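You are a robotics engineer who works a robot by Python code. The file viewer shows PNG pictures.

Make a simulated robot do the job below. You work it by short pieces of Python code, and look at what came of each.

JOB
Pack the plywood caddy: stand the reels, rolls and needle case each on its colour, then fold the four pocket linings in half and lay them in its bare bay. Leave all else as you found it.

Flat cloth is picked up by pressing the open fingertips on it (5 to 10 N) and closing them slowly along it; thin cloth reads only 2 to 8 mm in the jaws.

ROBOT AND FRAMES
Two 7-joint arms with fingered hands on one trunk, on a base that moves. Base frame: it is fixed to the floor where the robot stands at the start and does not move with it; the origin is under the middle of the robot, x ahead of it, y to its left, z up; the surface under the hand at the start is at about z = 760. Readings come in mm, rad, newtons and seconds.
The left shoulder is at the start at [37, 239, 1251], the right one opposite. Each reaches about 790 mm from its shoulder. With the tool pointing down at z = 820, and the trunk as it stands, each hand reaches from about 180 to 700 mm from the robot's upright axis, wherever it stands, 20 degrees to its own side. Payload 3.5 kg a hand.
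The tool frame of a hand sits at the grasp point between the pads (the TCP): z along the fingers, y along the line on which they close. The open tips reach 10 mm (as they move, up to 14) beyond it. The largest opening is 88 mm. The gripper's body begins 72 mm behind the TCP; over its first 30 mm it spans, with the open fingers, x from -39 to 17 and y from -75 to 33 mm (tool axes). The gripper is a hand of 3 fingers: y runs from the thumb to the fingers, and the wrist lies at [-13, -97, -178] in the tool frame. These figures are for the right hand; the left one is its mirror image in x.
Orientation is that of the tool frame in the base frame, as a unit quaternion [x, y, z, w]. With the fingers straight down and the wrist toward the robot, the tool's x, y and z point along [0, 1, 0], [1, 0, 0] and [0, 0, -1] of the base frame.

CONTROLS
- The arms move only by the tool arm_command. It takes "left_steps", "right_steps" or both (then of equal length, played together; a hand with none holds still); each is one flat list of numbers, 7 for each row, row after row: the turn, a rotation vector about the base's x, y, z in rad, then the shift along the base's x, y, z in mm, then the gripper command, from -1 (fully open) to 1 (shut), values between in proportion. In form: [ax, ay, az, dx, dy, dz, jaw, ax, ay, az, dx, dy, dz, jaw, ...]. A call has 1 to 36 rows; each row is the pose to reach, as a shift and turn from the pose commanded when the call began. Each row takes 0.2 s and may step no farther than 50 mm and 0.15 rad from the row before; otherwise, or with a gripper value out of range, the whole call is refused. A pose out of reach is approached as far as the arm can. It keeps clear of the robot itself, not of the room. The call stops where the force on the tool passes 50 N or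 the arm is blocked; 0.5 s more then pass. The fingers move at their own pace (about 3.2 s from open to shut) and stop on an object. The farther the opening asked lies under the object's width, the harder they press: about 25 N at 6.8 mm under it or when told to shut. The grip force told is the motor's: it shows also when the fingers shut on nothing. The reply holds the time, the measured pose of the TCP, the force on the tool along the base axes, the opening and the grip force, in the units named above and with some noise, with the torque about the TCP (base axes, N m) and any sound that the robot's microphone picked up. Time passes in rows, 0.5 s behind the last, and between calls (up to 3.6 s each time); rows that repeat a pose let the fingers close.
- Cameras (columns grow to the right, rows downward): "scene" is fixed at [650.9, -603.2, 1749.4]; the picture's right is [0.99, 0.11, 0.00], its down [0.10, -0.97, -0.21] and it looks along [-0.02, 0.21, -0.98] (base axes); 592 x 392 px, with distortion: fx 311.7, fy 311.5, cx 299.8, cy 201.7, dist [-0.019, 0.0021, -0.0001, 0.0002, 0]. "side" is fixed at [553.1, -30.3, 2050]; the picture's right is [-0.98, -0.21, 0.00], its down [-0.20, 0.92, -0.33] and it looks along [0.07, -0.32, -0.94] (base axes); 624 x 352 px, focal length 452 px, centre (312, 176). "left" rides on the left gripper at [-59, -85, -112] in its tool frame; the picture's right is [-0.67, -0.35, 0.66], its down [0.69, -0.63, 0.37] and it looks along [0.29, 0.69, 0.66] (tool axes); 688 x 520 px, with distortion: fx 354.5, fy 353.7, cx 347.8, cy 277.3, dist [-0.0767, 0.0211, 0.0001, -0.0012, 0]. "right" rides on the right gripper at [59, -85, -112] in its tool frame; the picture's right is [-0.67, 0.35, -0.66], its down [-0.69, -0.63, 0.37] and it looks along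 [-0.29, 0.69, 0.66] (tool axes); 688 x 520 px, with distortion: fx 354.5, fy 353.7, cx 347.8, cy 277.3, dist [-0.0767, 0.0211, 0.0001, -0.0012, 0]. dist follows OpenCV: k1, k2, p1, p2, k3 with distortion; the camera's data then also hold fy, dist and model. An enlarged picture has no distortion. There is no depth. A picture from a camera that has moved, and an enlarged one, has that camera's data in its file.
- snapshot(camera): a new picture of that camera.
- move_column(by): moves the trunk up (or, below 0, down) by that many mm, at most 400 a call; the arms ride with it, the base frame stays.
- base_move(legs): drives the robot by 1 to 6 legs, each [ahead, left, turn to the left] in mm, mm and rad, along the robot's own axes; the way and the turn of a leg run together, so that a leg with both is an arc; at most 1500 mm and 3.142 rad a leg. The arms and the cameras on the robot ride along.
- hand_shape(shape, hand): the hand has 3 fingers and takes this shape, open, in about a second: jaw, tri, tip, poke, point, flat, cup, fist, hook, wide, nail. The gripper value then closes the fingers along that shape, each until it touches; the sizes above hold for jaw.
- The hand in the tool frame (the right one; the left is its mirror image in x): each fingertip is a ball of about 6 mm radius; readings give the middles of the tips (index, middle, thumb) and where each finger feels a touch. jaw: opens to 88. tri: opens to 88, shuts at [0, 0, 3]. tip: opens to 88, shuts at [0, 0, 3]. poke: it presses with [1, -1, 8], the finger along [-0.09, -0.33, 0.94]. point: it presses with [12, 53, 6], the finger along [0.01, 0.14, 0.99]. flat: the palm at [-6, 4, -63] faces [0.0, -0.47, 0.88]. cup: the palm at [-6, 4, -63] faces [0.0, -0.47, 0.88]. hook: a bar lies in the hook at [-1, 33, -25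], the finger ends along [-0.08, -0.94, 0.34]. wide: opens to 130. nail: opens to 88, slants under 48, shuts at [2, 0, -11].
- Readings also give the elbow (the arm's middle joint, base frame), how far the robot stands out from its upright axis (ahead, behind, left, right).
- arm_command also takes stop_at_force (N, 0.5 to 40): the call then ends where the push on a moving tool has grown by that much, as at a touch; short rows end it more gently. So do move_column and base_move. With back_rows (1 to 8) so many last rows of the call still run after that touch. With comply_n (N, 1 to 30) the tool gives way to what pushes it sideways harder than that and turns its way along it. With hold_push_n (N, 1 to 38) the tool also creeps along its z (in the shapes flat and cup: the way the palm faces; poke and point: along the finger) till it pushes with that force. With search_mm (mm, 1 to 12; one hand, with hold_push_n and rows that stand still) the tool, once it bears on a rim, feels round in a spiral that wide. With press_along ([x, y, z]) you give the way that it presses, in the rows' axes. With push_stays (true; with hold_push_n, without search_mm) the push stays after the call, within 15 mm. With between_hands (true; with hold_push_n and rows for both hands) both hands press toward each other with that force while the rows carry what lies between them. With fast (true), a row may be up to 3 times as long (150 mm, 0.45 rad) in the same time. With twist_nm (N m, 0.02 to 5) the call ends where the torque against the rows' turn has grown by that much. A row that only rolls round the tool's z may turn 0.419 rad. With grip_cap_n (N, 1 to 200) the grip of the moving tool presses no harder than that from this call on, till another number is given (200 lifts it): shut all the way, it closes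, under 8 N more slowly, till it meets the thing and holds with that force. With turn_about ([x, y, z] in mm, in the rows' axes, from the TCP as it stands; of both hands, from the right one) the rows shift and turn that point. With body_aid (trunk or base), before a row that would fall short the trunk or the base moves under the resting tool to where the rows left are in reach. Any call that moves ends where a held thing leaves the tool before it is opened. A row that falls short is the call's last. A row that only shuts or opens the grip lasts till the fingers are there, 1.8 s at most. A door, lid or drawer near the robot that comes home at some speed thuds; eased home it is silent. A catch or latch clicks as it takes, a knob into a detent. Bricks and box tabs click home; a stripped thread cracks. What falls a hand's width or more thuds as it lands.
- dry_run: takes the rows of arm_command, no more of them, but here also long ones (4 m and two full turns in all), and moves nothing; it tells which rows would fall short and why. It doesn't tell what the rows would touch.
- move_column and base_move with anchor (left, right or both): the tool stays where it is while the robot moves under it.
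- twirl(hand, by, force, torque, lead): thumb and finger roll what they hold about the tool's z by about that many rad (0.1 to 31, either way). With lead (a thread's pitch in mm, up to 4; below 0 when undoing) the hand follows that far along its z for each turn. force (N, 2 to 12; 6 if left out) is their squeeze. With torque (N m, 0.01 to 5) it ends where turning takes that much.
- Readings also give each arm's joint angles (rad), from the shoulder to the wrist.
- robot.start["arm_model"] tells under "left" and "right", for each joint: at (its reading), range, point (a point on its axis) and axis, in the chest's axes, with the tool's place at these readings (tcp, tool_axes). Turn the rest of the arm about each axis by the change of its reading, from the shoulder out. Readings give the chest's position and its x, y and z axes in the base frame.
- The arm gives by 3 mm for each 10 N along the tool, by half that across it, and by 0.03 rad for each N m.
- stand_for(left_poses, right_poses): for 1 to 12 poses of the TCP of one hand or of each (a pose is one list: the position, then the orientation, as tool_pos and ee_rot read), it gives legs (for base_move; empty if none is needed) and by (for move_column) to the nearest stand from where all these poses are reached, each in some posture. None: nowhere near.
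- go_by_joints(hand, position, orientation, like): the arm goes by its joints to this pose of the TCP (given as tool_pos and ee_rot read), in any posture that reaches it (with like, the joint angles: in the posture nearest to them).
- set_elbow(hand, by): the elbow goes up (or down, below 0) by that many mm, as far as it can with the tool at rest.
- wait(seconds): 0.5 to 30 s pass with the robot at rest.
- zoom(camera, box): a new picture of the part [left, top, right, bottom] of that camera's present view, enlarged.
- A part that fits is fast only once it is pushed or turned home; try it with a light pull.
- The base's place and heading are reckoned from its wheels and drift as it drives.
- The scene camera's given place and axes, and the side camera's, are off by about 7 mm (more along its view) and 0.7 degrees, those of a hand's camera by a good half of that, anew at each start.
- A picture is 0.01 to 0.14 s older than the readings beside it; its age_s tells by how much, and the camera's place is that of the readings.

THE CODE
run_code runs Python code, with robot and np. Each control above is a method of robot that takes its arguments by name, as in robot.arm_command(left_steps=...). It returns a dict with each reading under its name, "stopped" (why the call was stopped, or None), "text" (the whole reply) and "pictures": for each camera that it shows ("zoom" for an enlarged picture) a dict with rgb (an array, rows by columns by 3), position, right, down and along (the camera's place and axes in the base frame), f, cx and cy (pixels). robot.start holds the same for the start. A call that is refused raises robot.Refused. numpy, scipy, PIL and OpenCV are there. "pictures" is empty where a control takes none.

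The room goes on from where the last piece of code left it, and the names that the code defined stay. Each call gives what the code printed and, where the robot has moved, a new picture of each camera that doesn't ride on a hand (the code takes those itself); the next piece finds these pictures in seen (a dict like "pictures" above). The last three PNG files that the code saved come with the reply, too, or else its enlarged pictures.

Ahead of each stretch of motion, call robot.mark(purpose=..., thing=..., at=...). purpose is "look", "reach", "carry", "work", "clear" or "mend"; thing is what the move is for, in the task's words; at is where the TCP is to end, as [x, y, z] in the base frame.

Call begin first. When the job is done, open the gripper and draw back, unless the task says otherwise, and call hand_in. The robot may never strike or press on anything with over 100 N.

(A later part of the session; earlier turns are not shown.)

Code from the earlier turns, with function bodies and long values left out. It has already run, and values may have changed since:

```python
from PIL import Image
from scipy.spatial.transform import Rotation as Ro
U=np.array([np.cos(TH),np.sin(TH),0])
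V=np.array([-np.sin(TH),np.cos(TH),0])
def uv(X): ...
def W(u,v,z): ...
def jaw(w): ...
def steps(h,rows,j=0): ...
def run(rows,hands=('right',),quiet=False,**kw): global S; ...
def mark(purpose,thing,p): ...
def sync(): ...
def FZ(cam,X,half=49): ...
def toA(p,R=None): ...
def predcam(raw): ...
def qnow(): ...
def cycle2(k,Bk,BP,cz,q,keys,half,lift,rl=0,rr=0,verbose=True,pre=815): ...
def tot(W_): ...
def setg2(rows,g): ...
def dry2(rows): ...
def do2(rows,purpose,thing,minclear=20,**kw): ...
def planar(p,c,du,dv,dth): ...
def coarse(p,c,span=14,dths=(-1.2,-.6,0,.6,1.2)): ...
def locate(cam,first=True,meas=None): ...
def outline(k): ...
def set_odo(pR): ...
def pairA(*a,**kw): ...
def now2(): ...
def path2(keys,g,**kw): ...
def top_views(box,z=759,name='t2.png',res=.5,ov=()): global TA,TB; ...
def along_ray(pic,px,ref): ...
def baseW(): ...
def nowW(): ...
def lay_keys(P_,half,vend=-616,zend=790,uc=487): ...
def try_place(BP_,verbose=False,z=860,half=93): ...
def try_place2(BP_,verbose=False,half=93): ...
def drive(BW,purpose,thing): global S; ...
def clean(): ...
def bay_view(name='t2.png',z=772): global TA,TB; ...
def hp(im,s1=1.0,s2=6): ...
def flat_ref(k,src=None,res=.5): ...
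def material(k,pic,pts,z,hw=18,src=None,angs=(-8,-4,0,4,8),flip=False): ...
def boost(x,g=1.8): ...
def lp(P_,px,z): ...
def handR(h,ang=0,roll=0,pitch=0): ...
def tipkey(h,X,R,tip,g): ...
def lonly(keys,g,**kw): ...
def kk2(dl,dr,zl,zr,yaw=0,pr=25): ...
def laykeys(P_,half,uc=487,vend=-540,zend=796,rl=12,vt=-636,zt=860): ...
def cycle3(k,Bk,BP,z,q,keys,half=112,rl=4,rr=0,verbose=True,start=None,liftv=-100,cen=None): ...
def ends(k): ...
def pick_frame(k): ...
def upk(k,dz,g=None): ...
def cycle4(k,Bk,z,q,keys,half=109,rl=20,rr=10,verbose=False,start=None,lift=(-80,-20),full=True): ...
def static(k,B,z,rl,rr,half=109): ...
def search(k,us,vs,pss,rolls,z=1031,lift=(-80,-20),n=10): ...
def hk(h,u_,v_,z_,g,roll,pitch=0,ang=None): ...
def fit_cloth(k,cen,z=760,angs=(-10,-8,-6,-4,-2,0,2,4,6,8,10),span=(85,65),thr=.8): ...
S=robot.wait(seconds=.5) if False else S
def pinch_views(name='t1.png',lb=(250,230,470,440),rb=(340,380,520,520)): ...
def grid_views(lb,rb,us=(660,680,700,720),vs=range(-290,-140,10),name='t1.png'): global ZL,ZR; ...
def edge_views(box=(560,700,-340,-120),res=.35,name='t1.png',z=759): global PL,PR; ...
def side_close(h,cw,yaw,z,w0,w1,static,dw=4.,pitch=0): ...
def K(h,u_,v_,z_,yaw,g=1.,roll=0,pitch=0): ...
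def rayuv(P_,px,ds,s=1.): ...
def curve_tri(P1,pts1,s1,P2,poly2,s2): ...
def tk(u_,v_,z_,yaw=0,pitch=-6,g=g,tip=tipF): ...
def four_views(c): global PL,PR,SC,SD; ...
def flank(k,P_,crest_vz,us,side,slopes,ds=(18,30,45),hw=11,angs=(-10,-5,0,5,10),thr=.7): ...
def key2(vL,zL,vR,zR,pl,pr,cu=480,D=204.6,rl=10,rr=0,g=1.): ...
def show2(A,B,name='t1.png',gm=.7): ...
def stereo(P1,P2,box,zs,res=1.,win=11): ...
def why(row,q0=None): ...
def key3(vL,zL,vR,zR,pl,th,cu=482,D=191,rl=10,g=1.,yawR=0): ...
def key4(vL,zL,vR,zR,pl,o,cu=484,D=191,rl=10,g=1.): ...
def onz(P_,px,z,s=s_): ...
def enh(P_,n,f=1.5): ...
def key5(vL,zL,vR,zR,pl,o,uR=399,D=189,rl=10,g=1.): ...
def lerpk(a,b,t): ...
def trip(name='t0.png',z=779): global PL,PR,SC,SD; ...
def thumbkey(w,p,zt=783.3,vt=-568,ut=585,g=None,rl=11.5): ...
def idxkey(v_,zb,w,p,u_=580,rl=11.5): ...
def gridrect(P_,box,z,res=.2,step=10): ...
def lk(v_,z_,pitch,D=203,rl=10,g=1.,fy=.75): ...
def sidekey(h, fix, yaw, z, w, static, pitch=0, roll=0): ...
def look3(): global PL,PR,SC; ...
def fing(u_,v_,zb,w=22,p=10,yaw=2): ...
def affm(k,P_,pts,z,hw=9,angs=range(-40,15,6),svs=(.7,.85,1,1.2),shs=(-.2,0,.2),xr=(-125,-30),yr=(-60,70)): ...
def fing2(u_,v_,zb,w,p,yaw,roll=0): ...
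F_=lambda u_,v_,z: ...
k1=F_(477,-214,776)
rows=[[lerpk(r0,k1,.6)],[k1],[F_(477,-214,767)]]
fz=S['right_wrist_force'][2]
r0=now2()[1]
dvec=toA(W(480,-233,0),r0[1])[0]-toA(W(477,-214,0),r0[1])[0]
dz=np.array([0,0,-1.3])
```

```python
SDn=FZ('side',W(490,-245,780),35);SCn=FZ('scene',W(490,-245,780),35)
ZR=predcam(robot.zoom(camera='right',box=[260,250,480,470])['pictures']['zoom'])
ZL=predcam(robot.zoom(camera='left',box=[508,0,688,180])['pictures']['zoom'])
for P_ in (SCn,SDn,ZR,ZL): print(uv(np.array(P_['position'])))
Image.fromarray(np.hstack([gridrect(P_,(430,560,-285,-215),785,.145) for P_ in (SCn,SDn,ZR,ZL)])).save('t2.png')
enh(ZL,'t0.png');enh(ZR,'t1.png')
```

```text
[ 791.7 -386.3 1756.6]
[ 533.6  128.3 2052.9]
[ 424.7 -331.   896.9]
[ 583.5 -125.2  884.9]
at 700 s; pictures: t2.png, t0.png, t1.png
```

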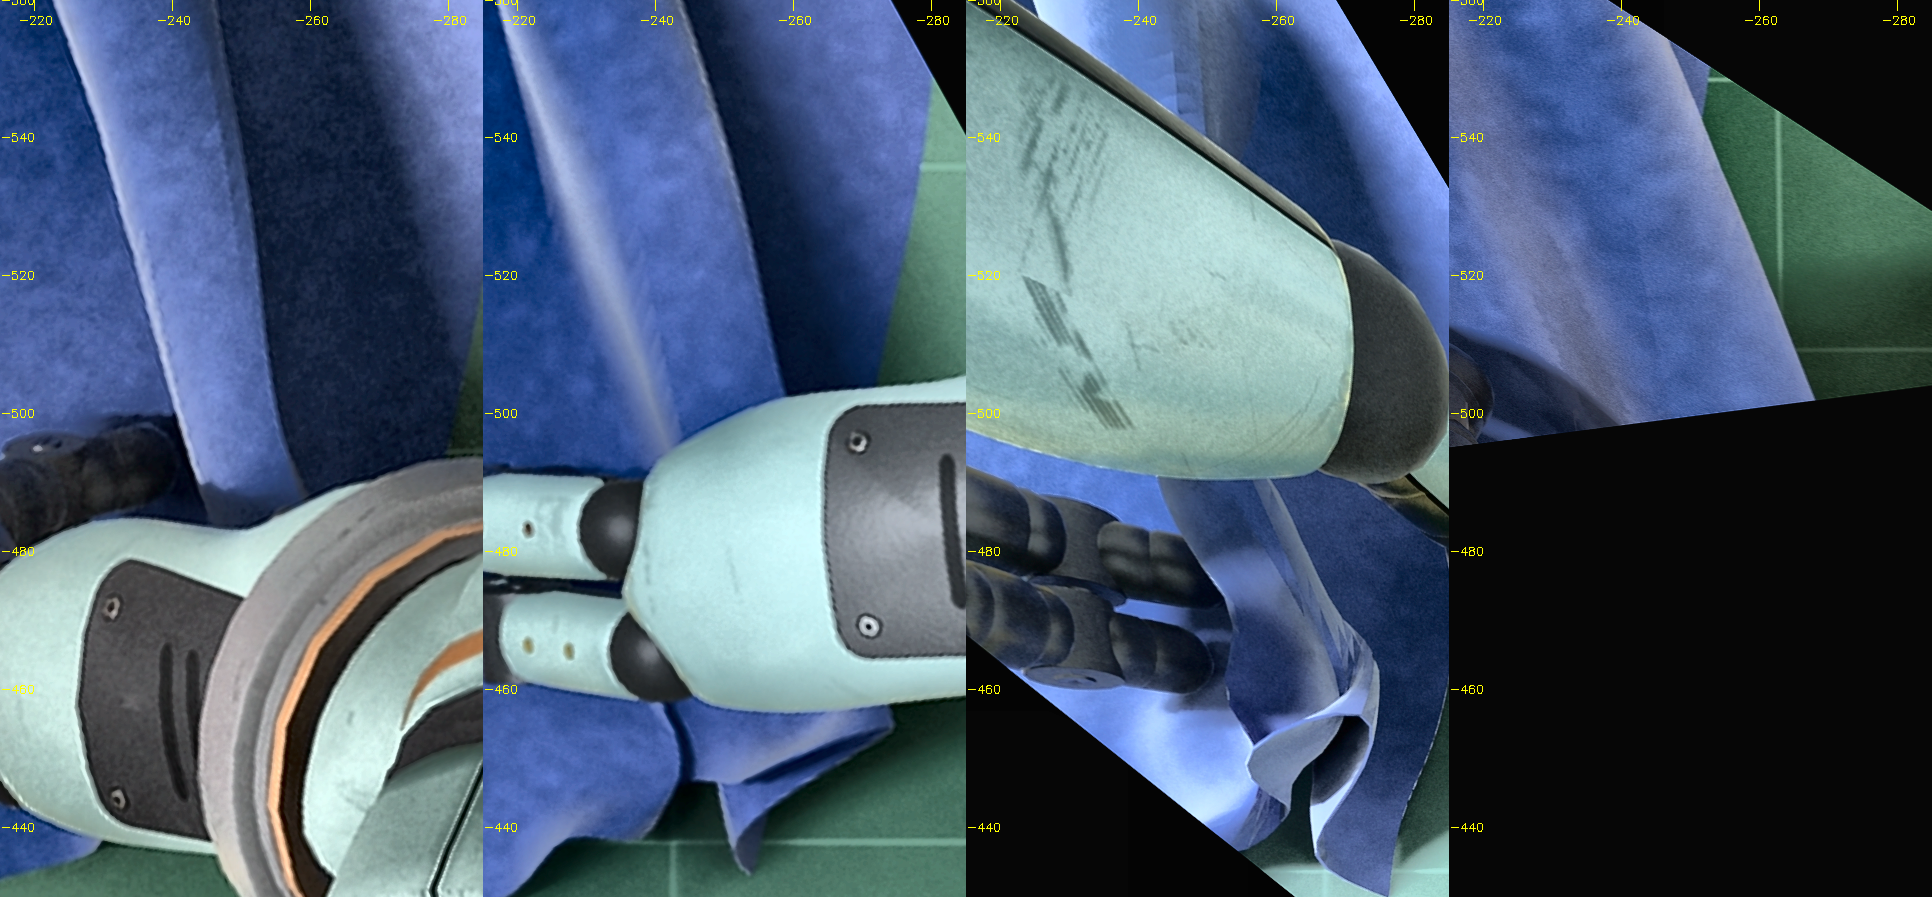

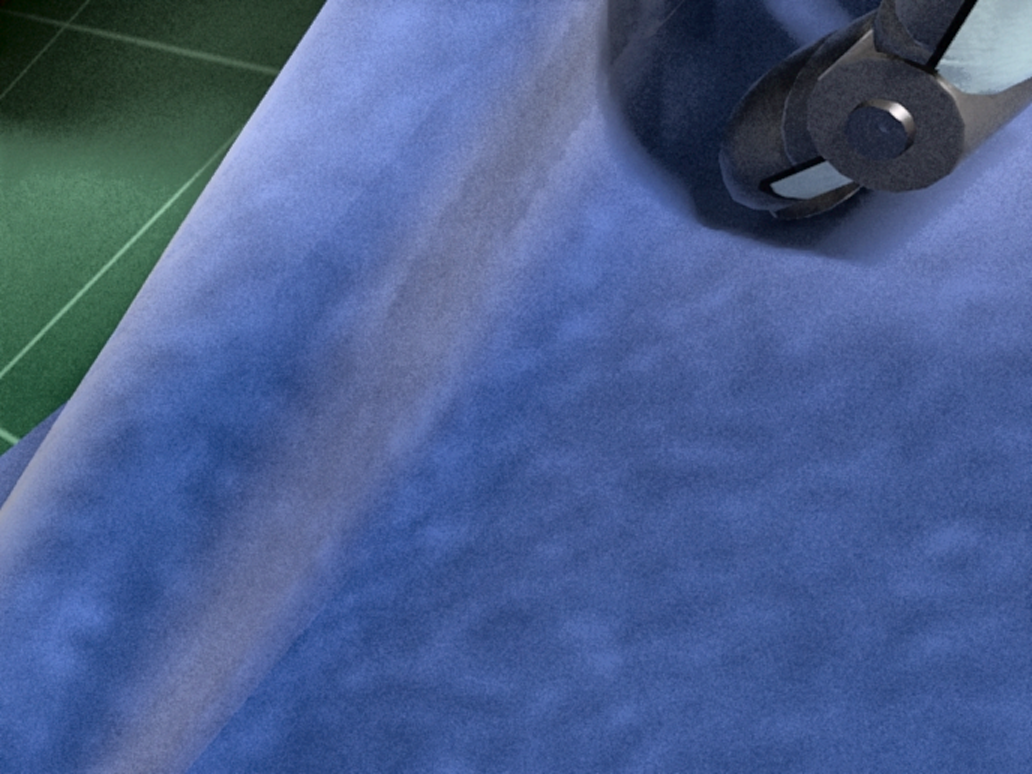

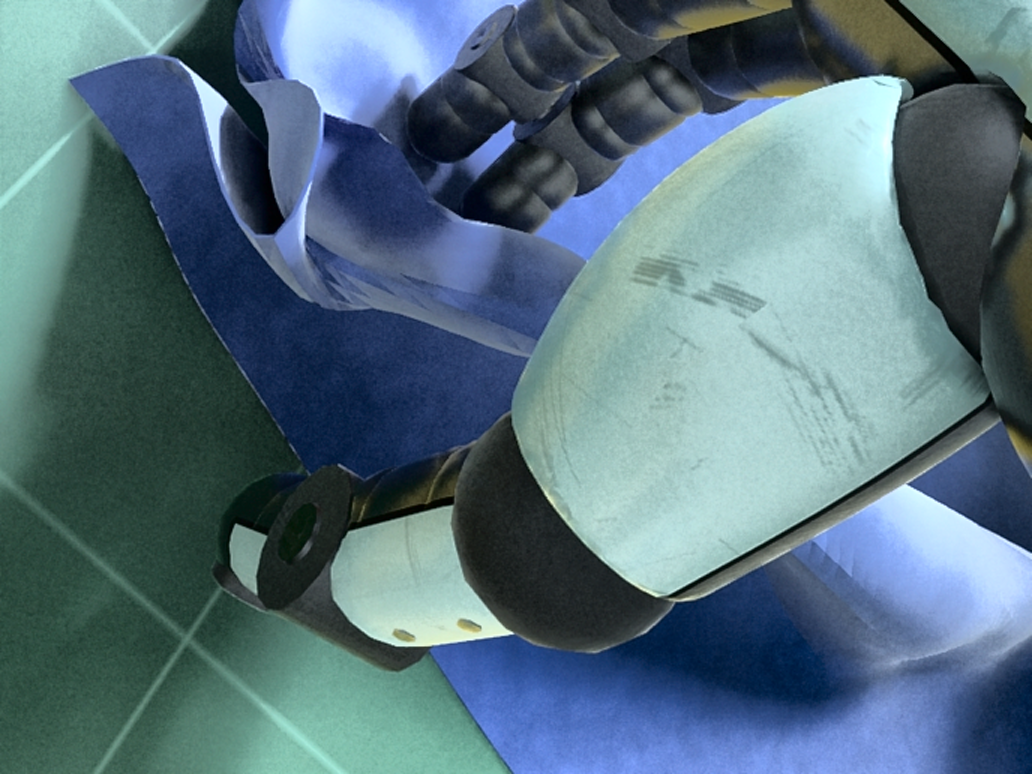

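```python
sync();l0,r0=now2()
def TH(u_,v_,z_,w,p,yaw=3): return tipkey('right',(u_,v_,z_),handR('right',yaw,0,p),(0,-(w+12)/2,3),jaw(w))
keys=[(r0[0]+np.array([0,0,6]),r0[1],jaw(48)),TH(482,-289,793,46,11),TH(484,-280,803,16,14),TH(486,-271,806,16,16),TH(488,-264,806,16,17),TH(488,-260.5,804,16,17),TH(488,-260,802,16,17),TH(488,-260,801,16,17),TH(488,-260,800,16,17)]
rows=[[l0,k] for k in keys]
dn=[[l0,TH(488,v_,z_,16,p_)] for v_,z_,p_ in ((-260,796,17),(-260,791,16),(-260,786,15),(-259.5,781,14),(-258.5,777,13),(-257.5,774,12))]
print(dry2(rows+dn))
if dry2(rows+dn):
    mark('reach','blue pocket lining',dn[-1][1][0]);r=run([[x[1]] for x in rows],('right',))
    look3()
```

```text
Traceback (most recent call last):
  File "code324", line 2, in TH
    def TH(u_,v_,z_,w,p,yaw=3): return tipkey('right',(u_,v_,z_),handR('right',yaw,0,p),(0,-(w+12)/2,3),jaw(w))
                                                                 ~~~~~^^^^^^^^^^^^^^^^^
  File "code102", line 2, in handR
    o=pair(0,0,0,ang,0,roll,roll,pitch,pitch);return o[0 if h=='left' else 1][1]
  File "code64", line 8, in pair
    o=bpair(cu,cv,z,ang,half,rl,rr,pl,pr);return [(o[h][0][0],o[h][1][0],g) for h in HS]
  File "code63", line 15, in bpair
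    Rz=Ro.from_rotvec(np.outer(TH+np.radians(ang),ZZ)).as_matrix();c=np.outer(cu,U)+np.outer(cv,V)+np.outer(z,ZZ);out={}
                               ~~^~~~~~~~~~~~~~~~
TypeError: unsupported operand type(s) for +: 'function' and 'float'
at 700 s; pictures: none, as the robot has not moved
```

```python
TH=float(np.arctan2(U[1],U[0]));print(np.degrees(TH),U,V)
sync();l0,r0=now2()
chk=K('right',479.2,-261.4,773.6,3,1,0,9);print(np.degrees(Ro.from_matrix(chk[1]@r0[1].T).magnitude()),chk[0]-r0[0])
def thumbk(u_,v_,z_,w,p,yaw=3): return tipkey('right',(u_,v_,z_),handR('right',yaw,0,p),(0,-(w+12)/2,3),jaw(w))
keys=[(r0[0]+np.array([0,0,6]),r0[1],jaw(48)),thumbk(482,-289,793,46,11),thumbk(484,-281,803,16,14),thumbk(486,-273,806,16,16),thumbk(487,-267,806,16,17),thumbk(488,-263,805,16,17),thumbk(488,-261,803,16,17),thumbk(488,-260,801,16,17)]
rows=[[l0,k] for k in keys]
dn=[[l0,thumbk(488,v_,z_,16,p_)] for v_,z_,p_ in ((-260,796,17),(-260,791,16),(-260,786,15),(-259.5,781,14),(-258.5,777,13),(-257.5,774,12))]
ok=dry2(rows+dn);print(ok)
```

```text
-16.600176303190555 [ 1.  -0.3  0. ] [0.3 1.  0. ]
0.48818968764944043 [-0.  0. -0.]
DRY right hand would fall short: row 4, 5, 6, 7, 8, 9, 10, 11, 12, 13, 14 (row 4: the arm would meet the robot's body; short by 6.0 mm and 0.017 rad; the last pose is in reach with the trunk moved by -50.0 mm; with body_aid the robot looks for a place from which the rows are in reach)
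left fingertips at the last pose, as now bent (base frame): [[555.0, -396.0, 771.0], [569.0, -400.0, 769.0], [563.0, -388.0, 770.0]]
right fingertips at the last pose, as now bent (base frame): [[397.0, -352.0, 763.0], [409.0, -359.0, 764.0], [385.0, -413.0, 778.0]]
False
at 700 s; pictures: scene, side
```

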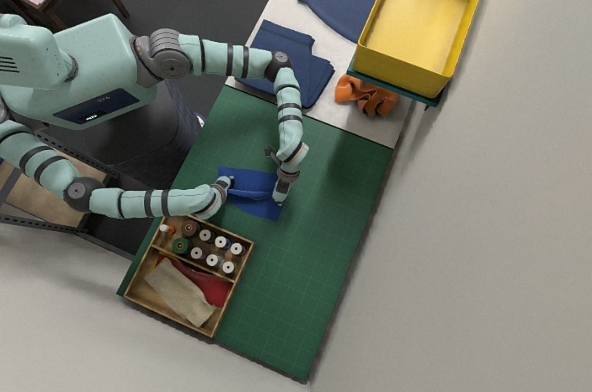

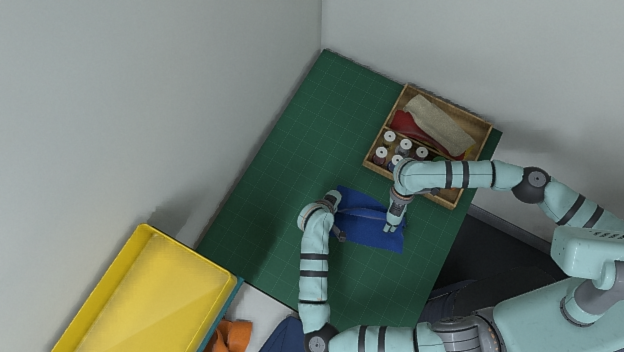

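```python
def thumbk(u_,v_,z_,w,p,yaw=3,ro=0): return tipkey('right',(u_,v_,z_),handR('right',yaw,ro,p),(0,-(w+12)/2,3),jaw(w))
def plan(P,yaw,ro):
    f=lambda t,u_,v_,z_,w: thumbk(u_,v_,z_,w,9+(P-9)*t,3+(yaw-3)*t,ro*t)
    keys=[(r0[0]+np.array([0,0,6]),r0[1],jaw(48)),f(.25,482,-289,793,46),f(.5,484,-281,803,16),f(.75,486,-273,806,16),f(.9,487,-267,806,16),f(1,488,-263,805,16),f(1,488,-261,803,16),f(1,488,-260,801,16)]
    dn=[thumbk(488,v_,z_,16,P-dp,yaw,ro) for v_,z_,dp in ((-260,796,0),(-260,791,0),(-260,786,1),(-259.5,781,2),(-258.5,777,3),(-257.5,774,4))]
    return keys,dn
for P,yaw,ro in ((10,3,0),(12,3,0),(15,3,6),(15,0,4),(18,0,8),(15,6,10)):
    keys,dn=plan(P,yaw,ro);d=robot.dry_run(right_steps=steps('right',[[k] for k in keys+dn],0))
    print(P,yaw,ro,d['text'].split('\n')[0][:150])
print(uv(handR('right',0,10,0)[:,2]))
```

```text
10 3 0 right hand would fall short: row 6, 7, 8, 9, 10, 11, 12 (row 6: the arm would meet the robot's body; short by 4.0 mm and 0.0 rad; another posture of t
12 3 0 right hand would fall short: row 5, 6, 7, 8, 9, 10, 11, 12, 13, 14 (row 5: the arm would meet the robot's body; short by 5.0 mm and 0.0 rad; the last 
15 3 6 every row is in reach
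15 0 4 every row is in reach
18 0 8 every row is in reach
15 6 10 every row is in reach
[ 0.2 -0.  -1. ]
at 700 s; pictures: scene, side
```

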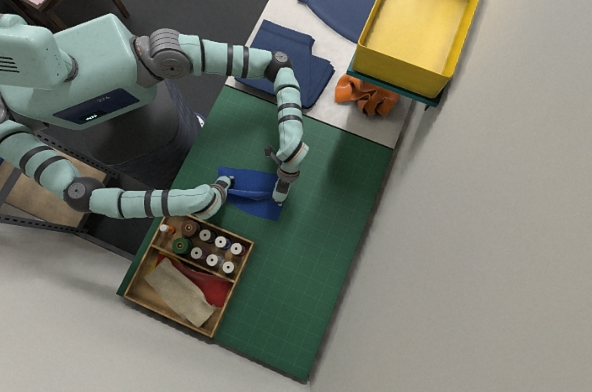

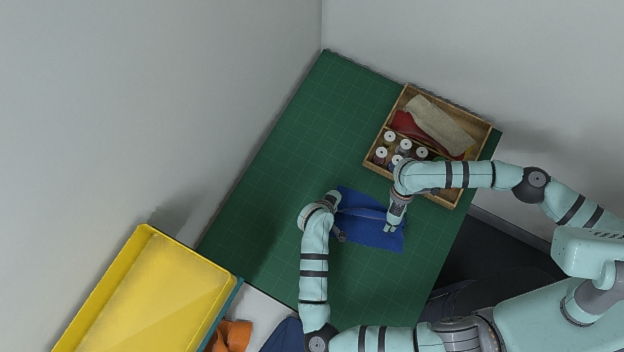

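```python
keys,dn=plan(15,3,6)
mark('reach','blue pocket lining',dn[-1][0]);r=run([[k] for k in keys],('right',))
look3()
```

```text
t=702.1 stopped=None
 right tcp(uvz) [ 485.7 -258.   799.9] cmd [ 486.  -256.3  801.3] F(uvz) [-0.5 -0.4  0.8] gap 16.8 grip 0.0 elbow [ 220.9 -432.9 1031. ] q [1.948, -0.012, -1.396, 0.944, 2.323, -1.412, -0.742] tips [[4.9, 14.7, 3.2], [-9.2, 13.7, 3.7], [-0.5, -15.6, 2.2]]
  >> right joints allow a turn about the tool's z of: [0.873, 0.0]
left [ 650.8 -205.3  773.2] [[644.6, -205.4, 769.5], [660.2, -205.6, 767.7], [649.8, -195.9, 769.1]]
right [ 486.7 -247.5  798.8] [[481.5, -234.5, 791.4], [495.6, -234.5, 792.6], [488.2, -263.0, 800.8]]
at 702 s; pictures: scene, side, t2.png, t0.png, t1.png
```

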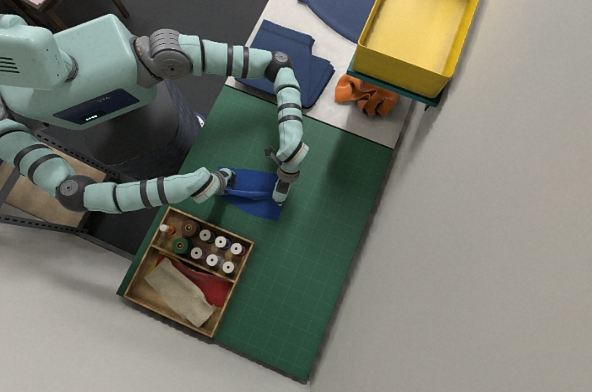

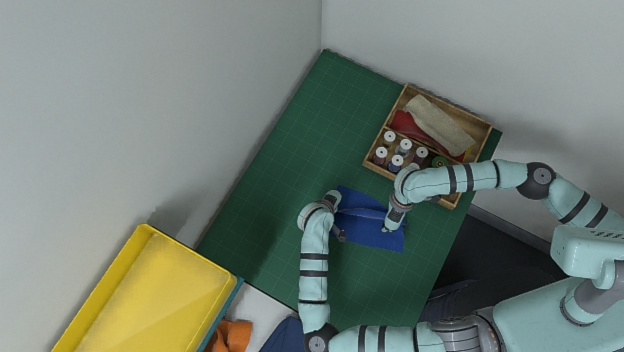

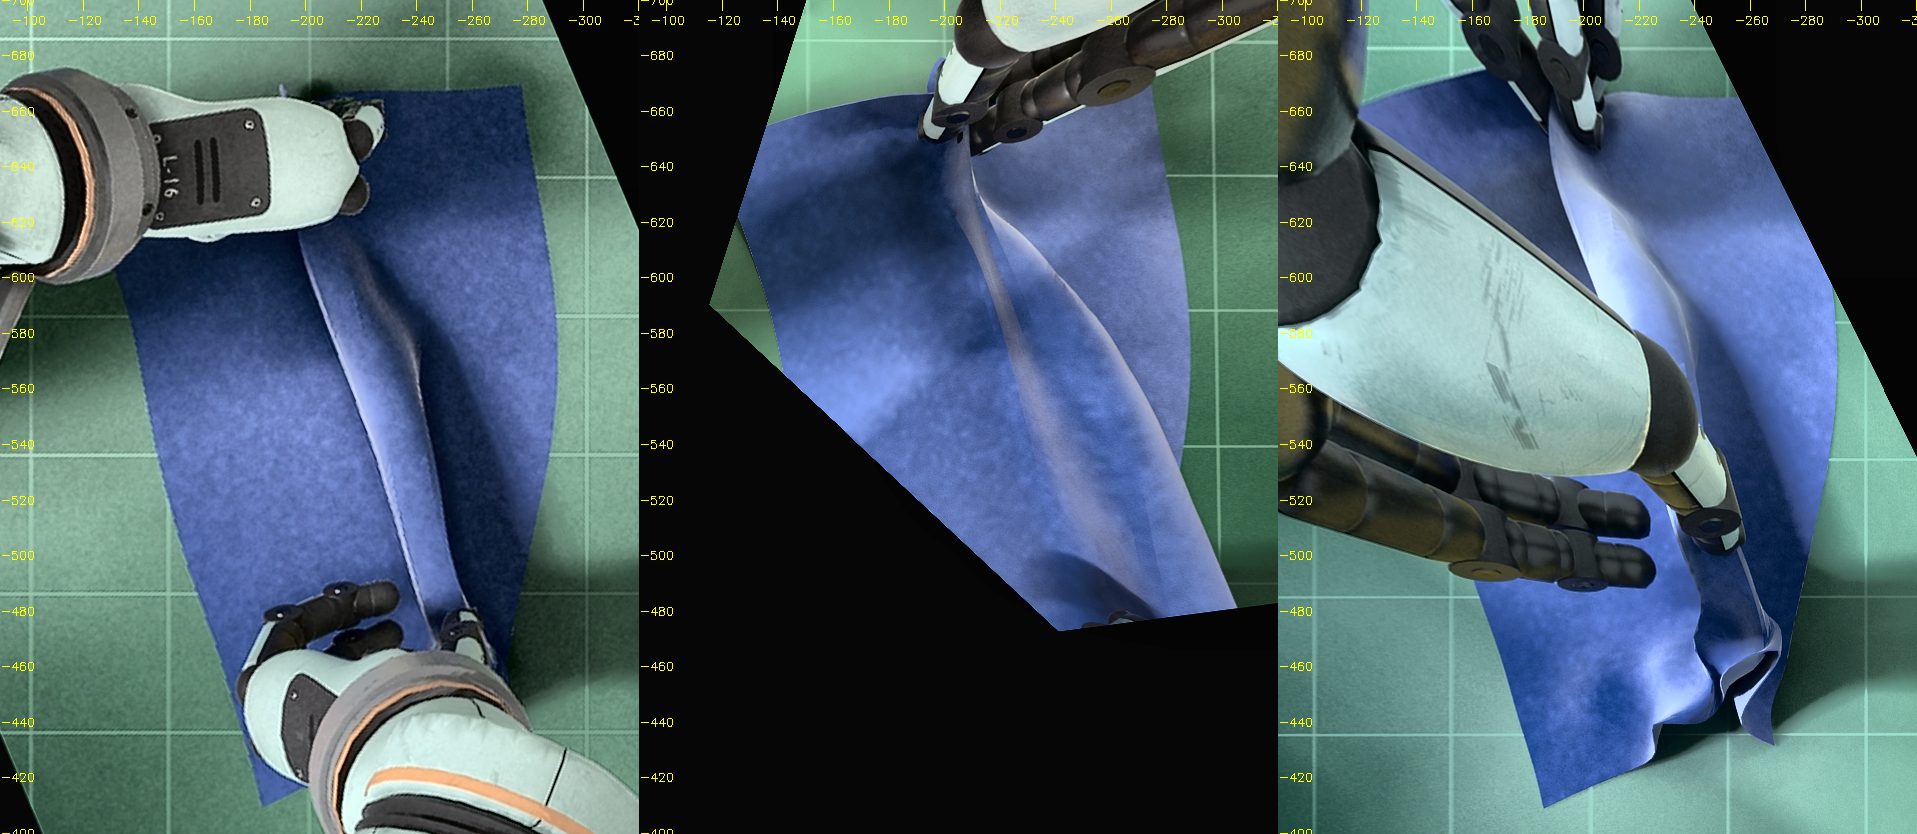

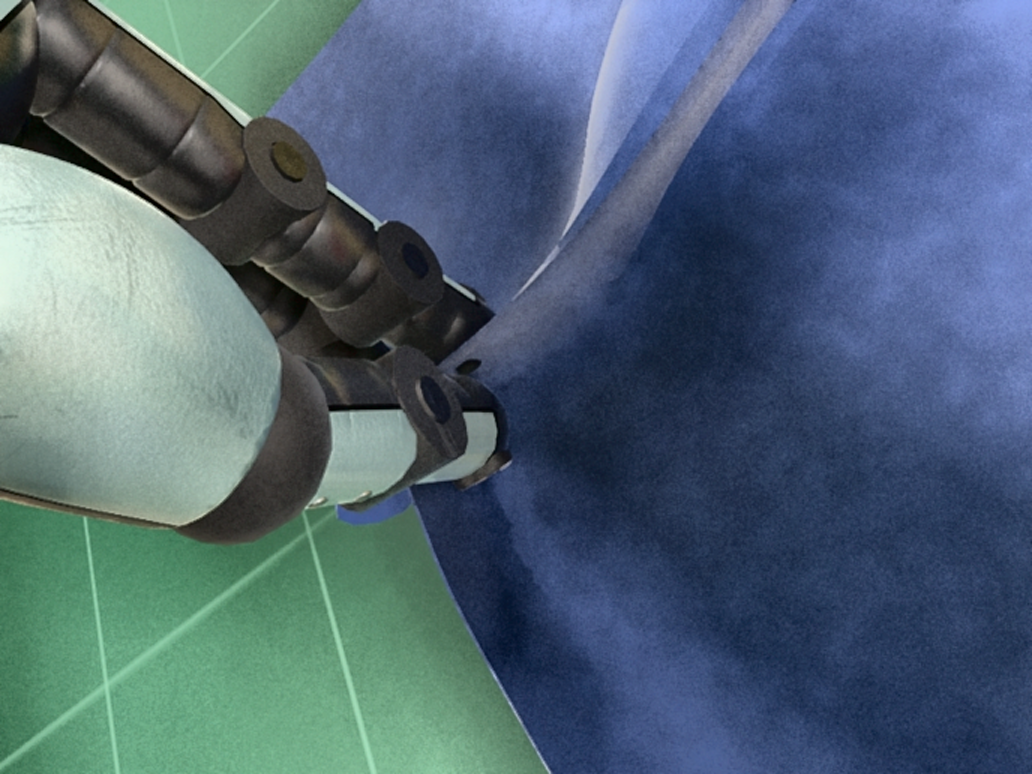

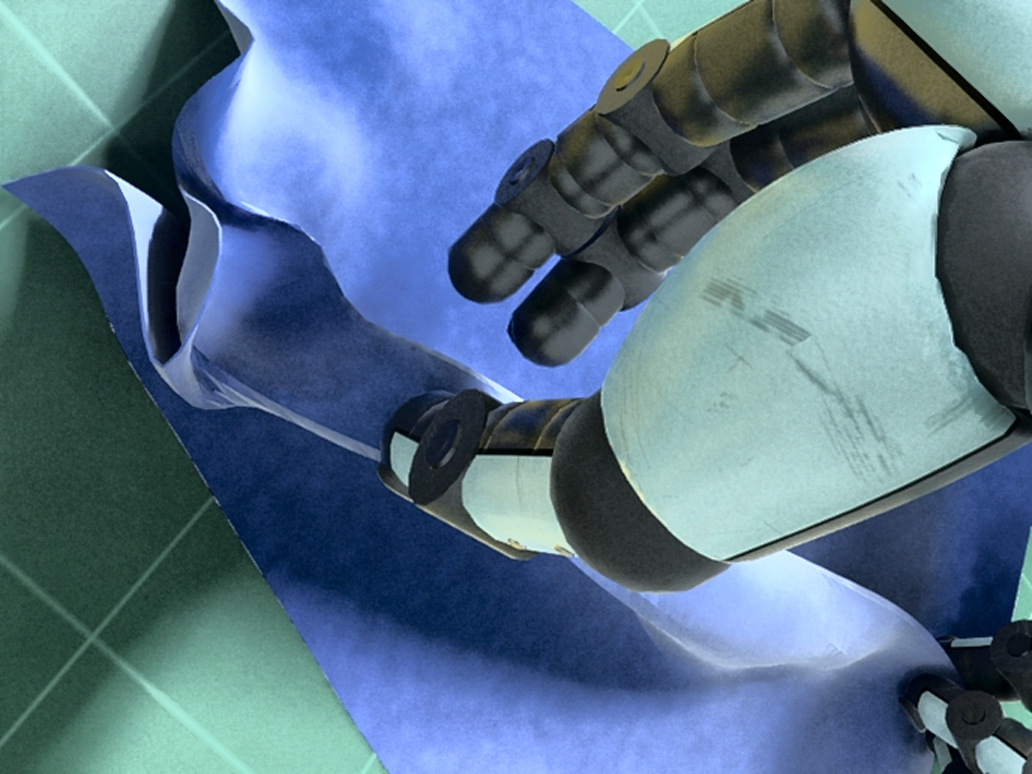

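```python
sync()
dn=[thumbk(488,v_,z_,16,p_,3,6) for v_,z_,p_ in ((-258.5,799,15),(-258,795,15),(-258,790.5,15),(-258.5,786,14.5),(-258.5,782,14),(-258,778,13),(-257,775,12))]
if dry2([[now2()[0],k] for k in dn]):
    r=run([[k] for k in dn],('right',))
look3()
```

```text
t=703.9 stopped=None
 right tcp(uvz) [ 486.1 -252.8  776.6] cmd [ 486.1 -253.2  776.1] F(uvz) [0.3 0.7 0.9] gap 16.8 grip 0.1 elbow [ 219.6 -432.3 1018. ] q [1.906, -0.024, -1.436, 0.923, 2.339, -1.332, -0.82] tips [[4.9, 14.7, 3.2], [-9.2, 13.7, 3.7], [-0.5, -15.6, 2.2]]
  >> right joints allow a turn about the tool's z of: [0.698, 0.0]
left [ 650.8 -205.2  773.2] [[644.6, -205.3, 769.5], [660.3, -205.5, 767.7], [649.8, -195.7, 769.1]]
right [ 486.9 -242.3  775.5] [[481.7, -228.9, 768.8], [495.8, -229.0, 770.0], [488.4, -257.9, 776.7]]
at 704 s; pictures: scene, side, t2.png, t0.png, t1.png
```

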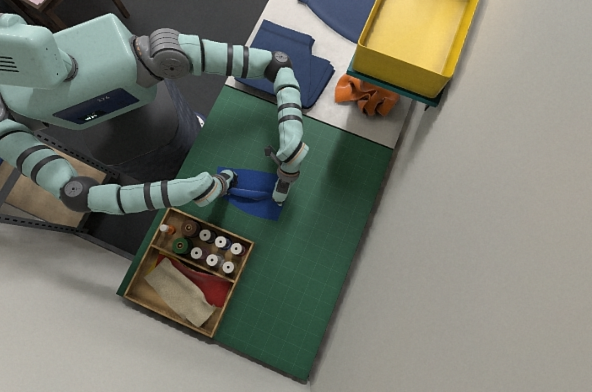

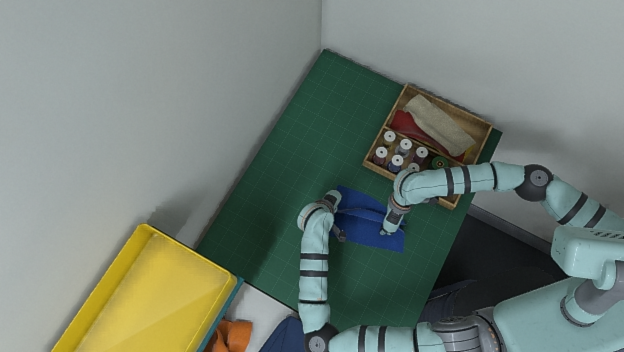

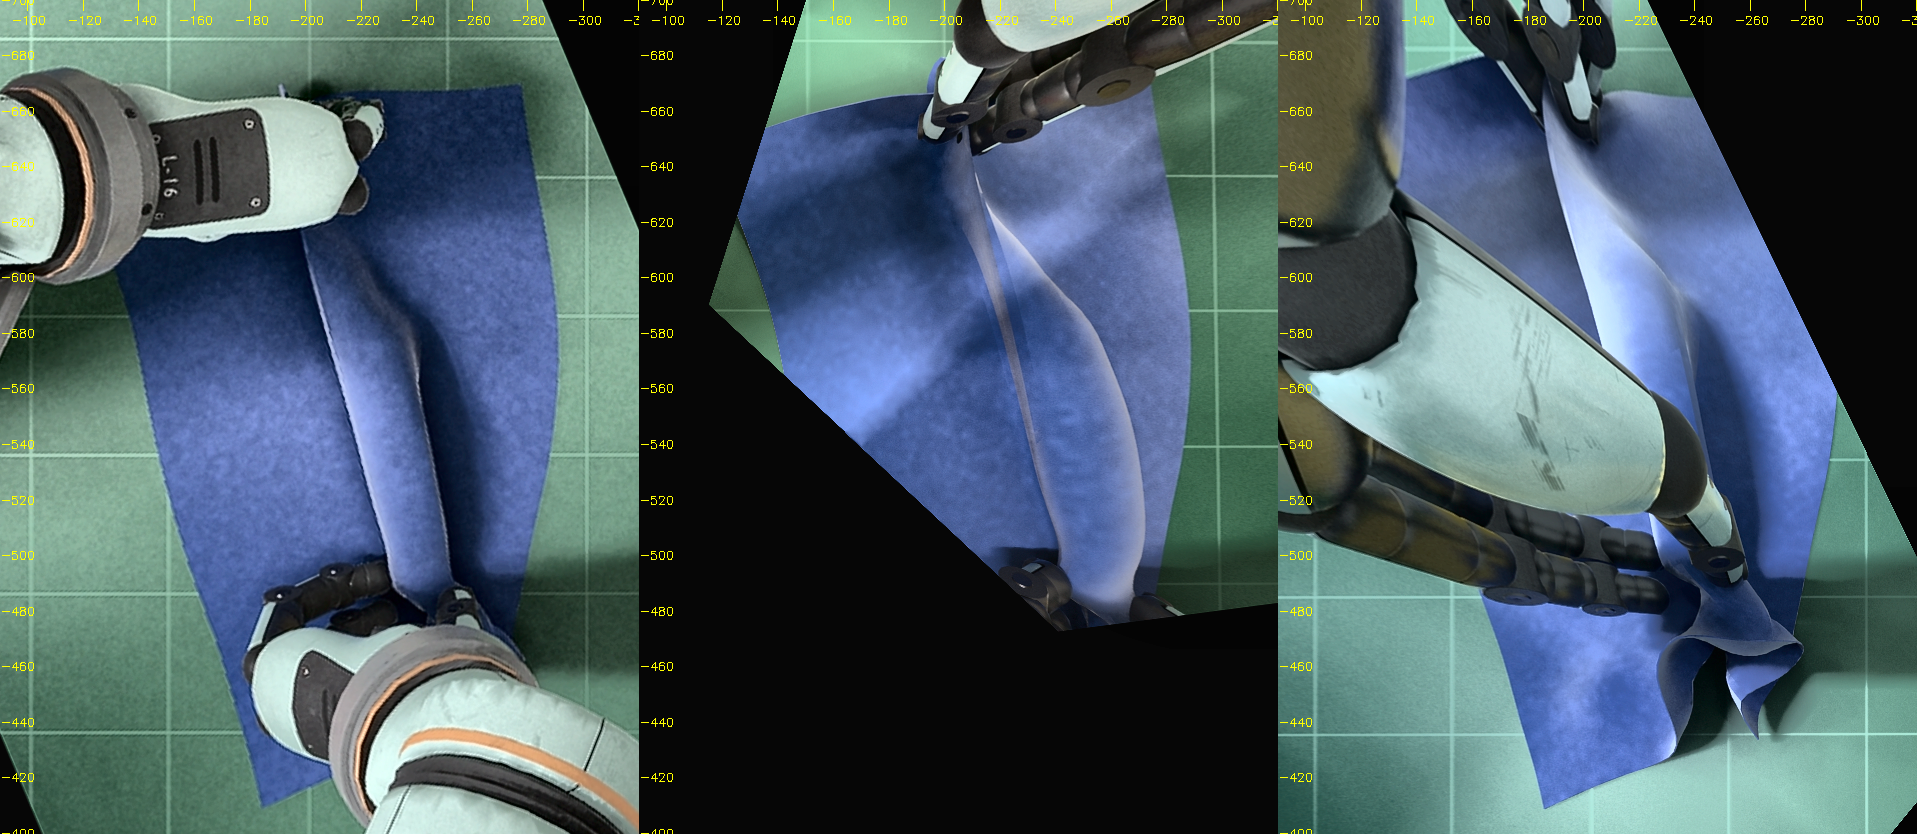

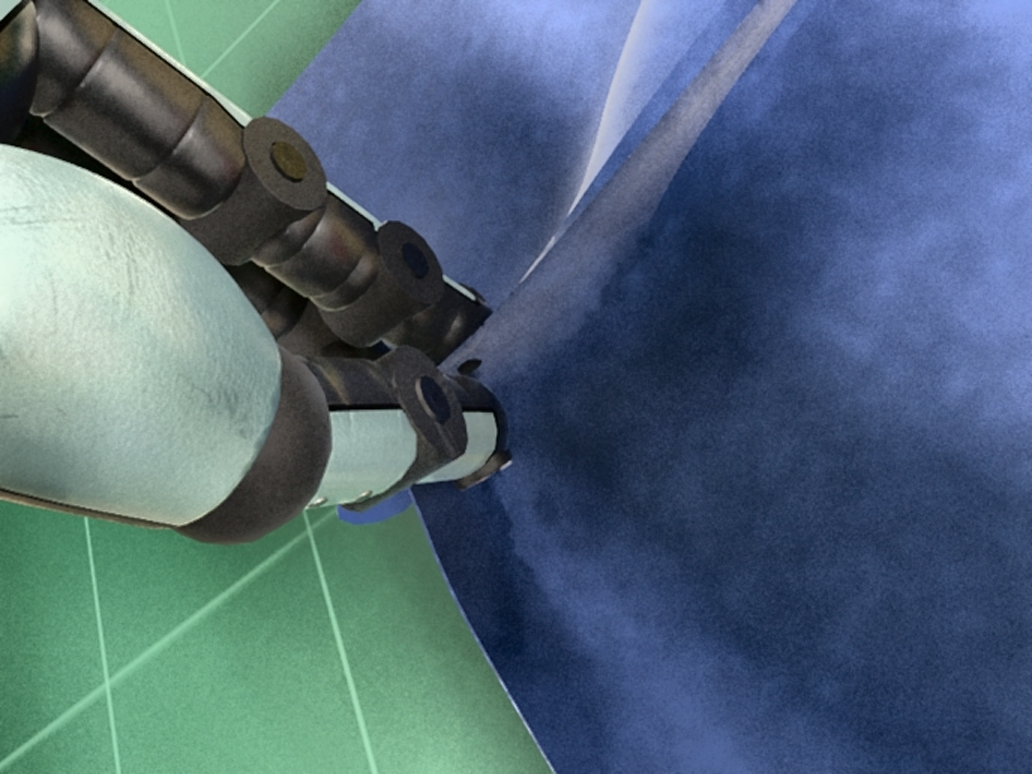

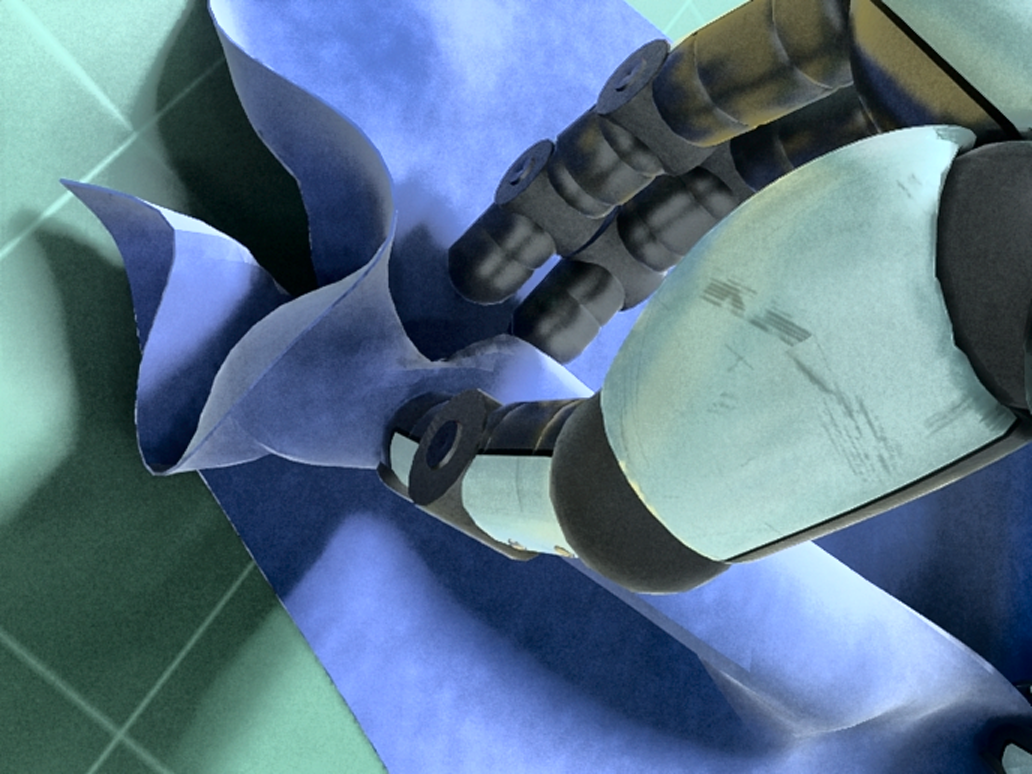

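```python
sync();l0,r0=now2()
dn=[thumbk(u_,v_,z_,16,p_,3,ro) for u_,v_,z_,p_,ro in ((487.5,-257,773.5,9,5.5),(487,-257,771,5.5,5),(486.5,-257,768.8,2,4.5),(486,-257,767,-1,4),(486,-257,766.3,-1,4))]
if dry2([[l0,k] for k in dn]):
    r=run([[k] for k in dn],('right',))
look3()
```

```text
t=705.4 stopped=None
 right tcp(uvz) [ 484.9 -253.6  771. ] cmd [ 484.2 -253.5  770.6] F(uvz) [ 1.4 -0.7  2.1] gap 15.0 grip 4.2 elbow [ 213.  -441.5  987. ] q [1.782, -0.017, -1.318, 0.826, 2.464, -1.4, -0.963] tips [[4.9, 13.5, 2.4], [-9.2, 13.7, 3.7], [-0.9, -13.2, 1.7]]
  >> right joints allow a turn about the tool's z of: [0.873, 0.0]
left [ 650.6 -205.2  773.1] [[644.4, -205.4, 769.4], [660.1, -205.6, 767.6], [649.6, -195.8, 769.0]]
right [ 485.7 -243.2  769.9] [[480.3, -229.9, 767.4], [494.4, -228.9, 767.1], [487.5, -256.3, 768.0]]
at 706 s; pictures: scene, side, t2.png, t0.png, t1.png
```

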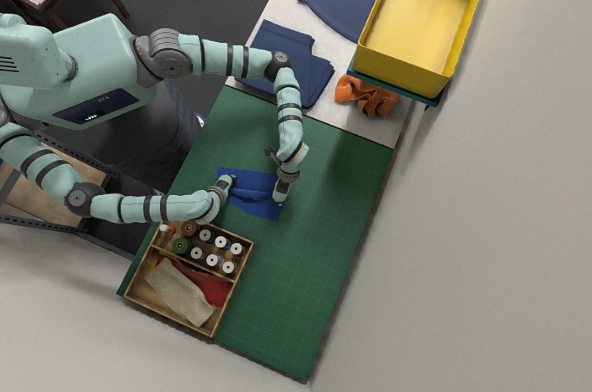

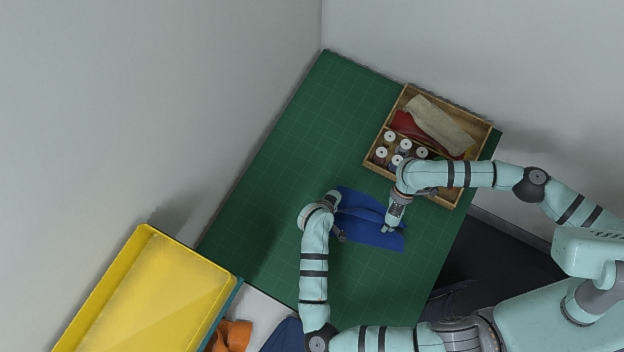

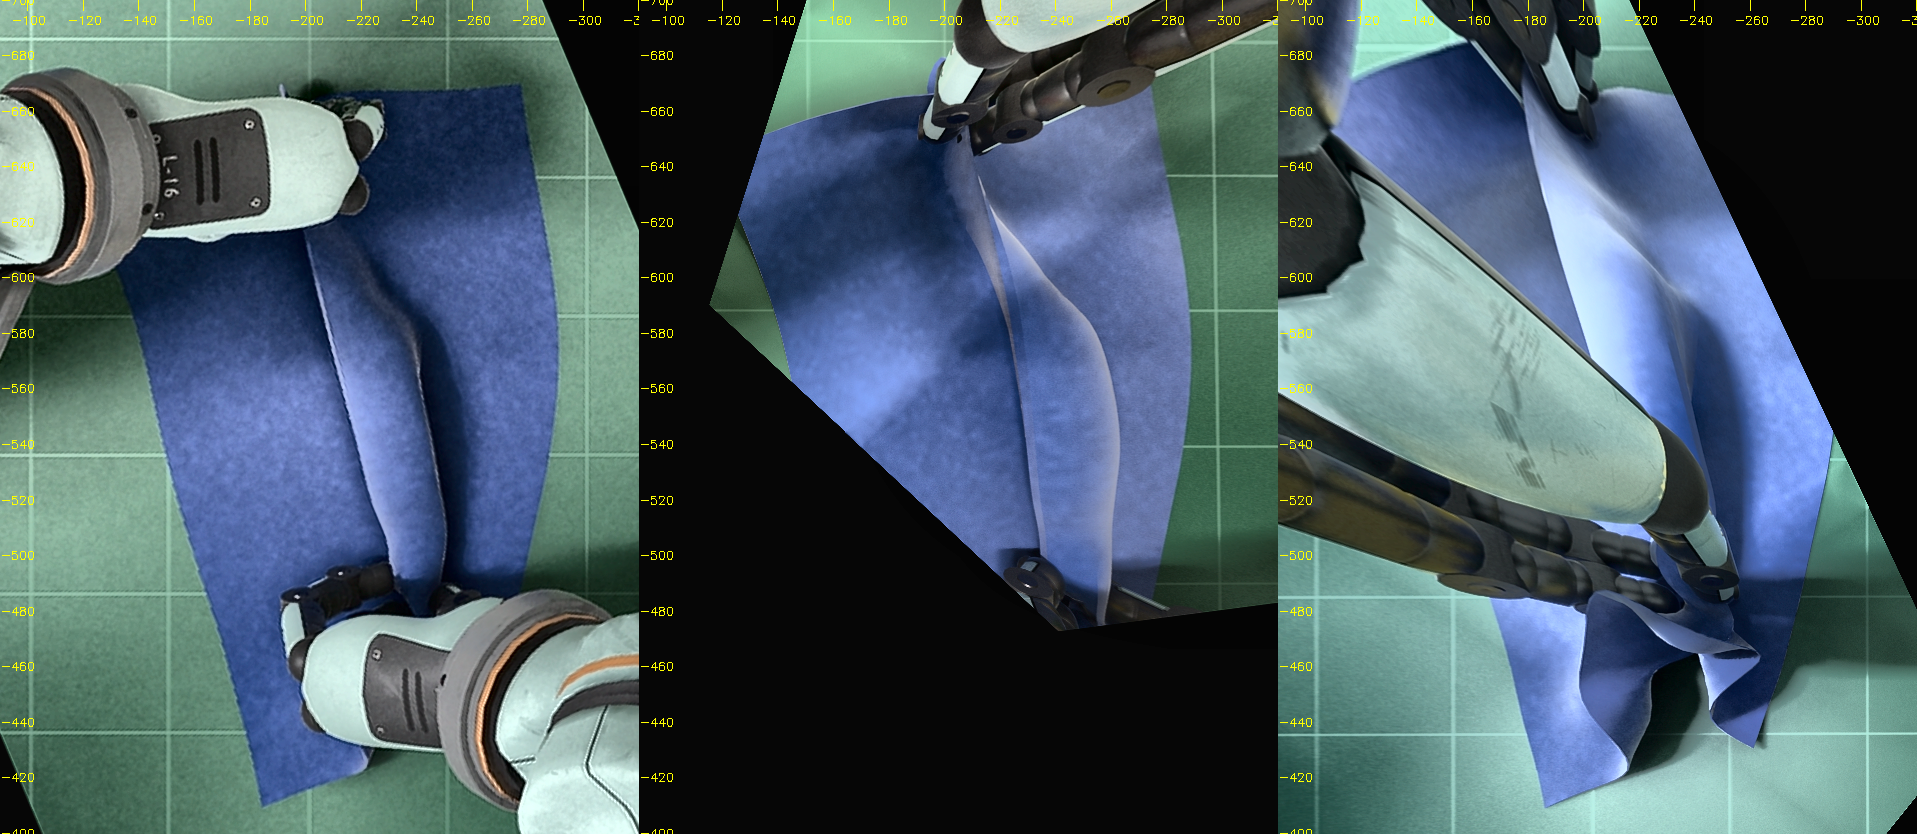

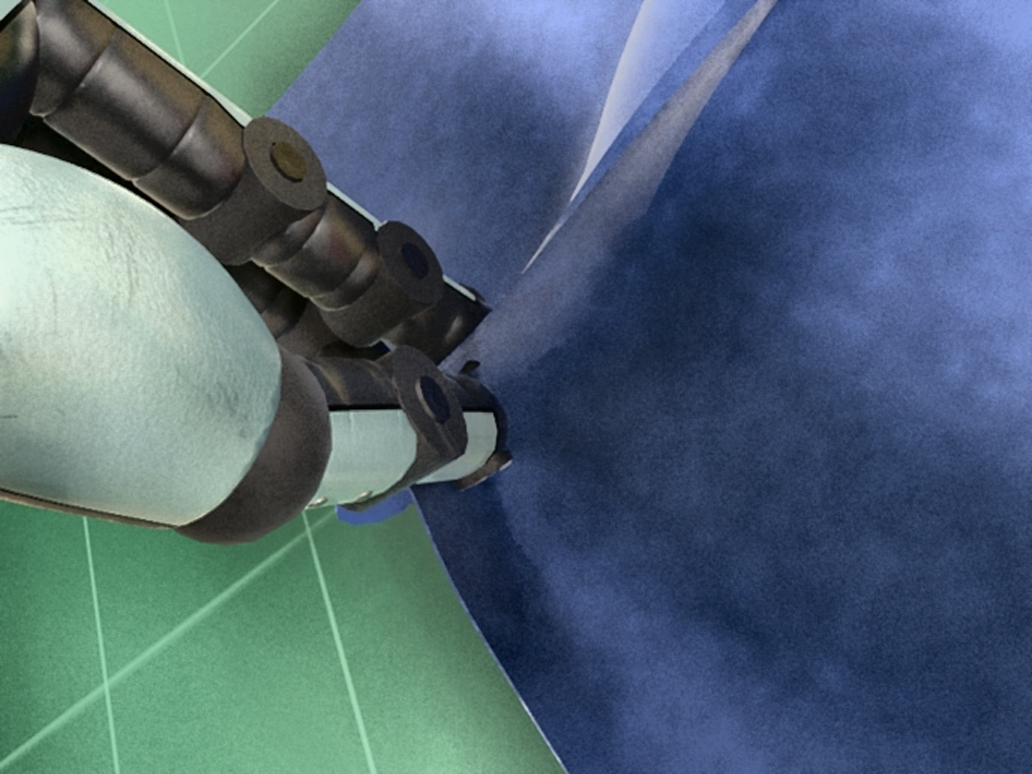

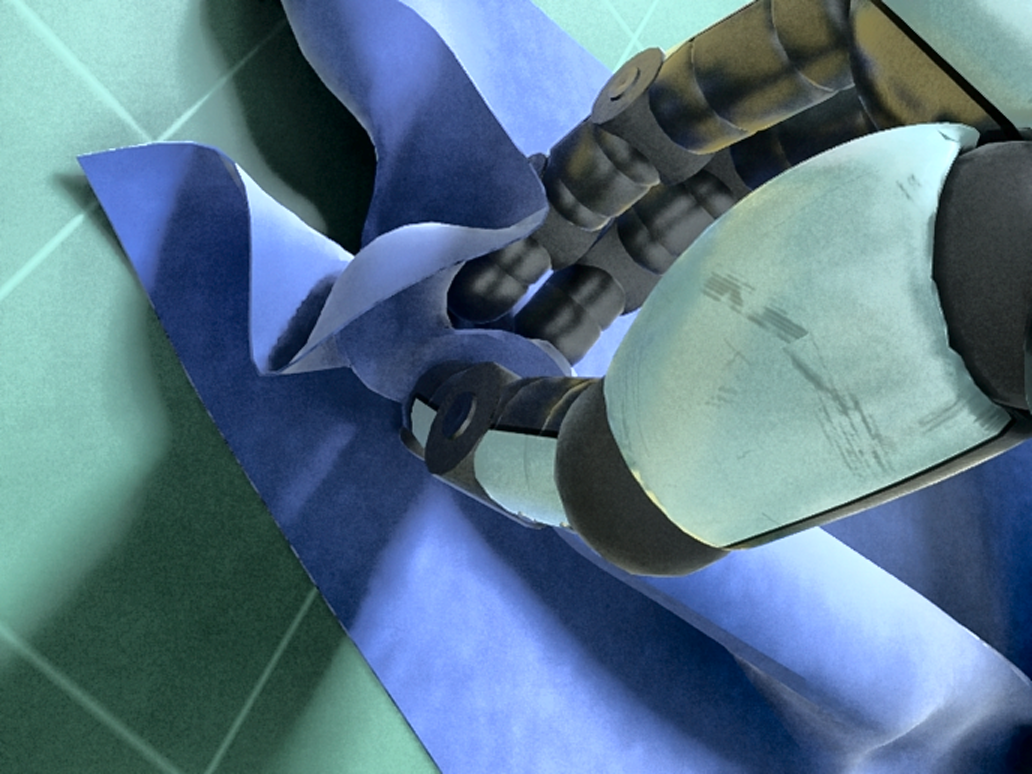

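```python
sync();l0,r0=now2()
dv=toA(W(480,-244,0),r0[1])[0]-toA(W(480,-243,0),r0[1])[0]
rows=[[(r0[0]+dv*t+np.array([0,0,-.5]),r0[1],1.)] for t in (2,4,5,5,5,5)]
r=run(rows,('right',),grip_cap_n=14)
look3()
```

```text
t=707.2 stopped=None
 right tcp(uvz) [ 484.  -258.1  770.2] cmd [ 484.7 -258.6  770.5] F(uvz) [0.6 1.5 4.4] gap 9.4 grip 14.2 elbow [ 212. -445.  986.] q [1.777, -0.007, -1.314, 0.831, 2.464, -1.405, -0.967] tips [[5.3, 5.8, 1.8], [-10.2, 11.4, 2.9], [-0.2, -5.0, 1.2]]
  >> left_mean force: [-0.68, -0.51, 1.55]
  >> right_mean force: [1.03, 1.15, 4.33]
  >> right joints allow a turn about the tool's z of: [0.873, -0.175]
left [ 650.6 -205.1  773.2] [[644.4, -205.3, 769.5], [660.1, -205.5, 767.7], [649.6, -195.7, 769.1]]
right [ 485.  -247.6  769.1] [[479.5, -242.1, 767.0], [494.7, -235.6, 767.1], [485.5, -252.6, 767.8]]
at 707 s; pictures: scene, side, t2.png, t0.png, t1.png
```

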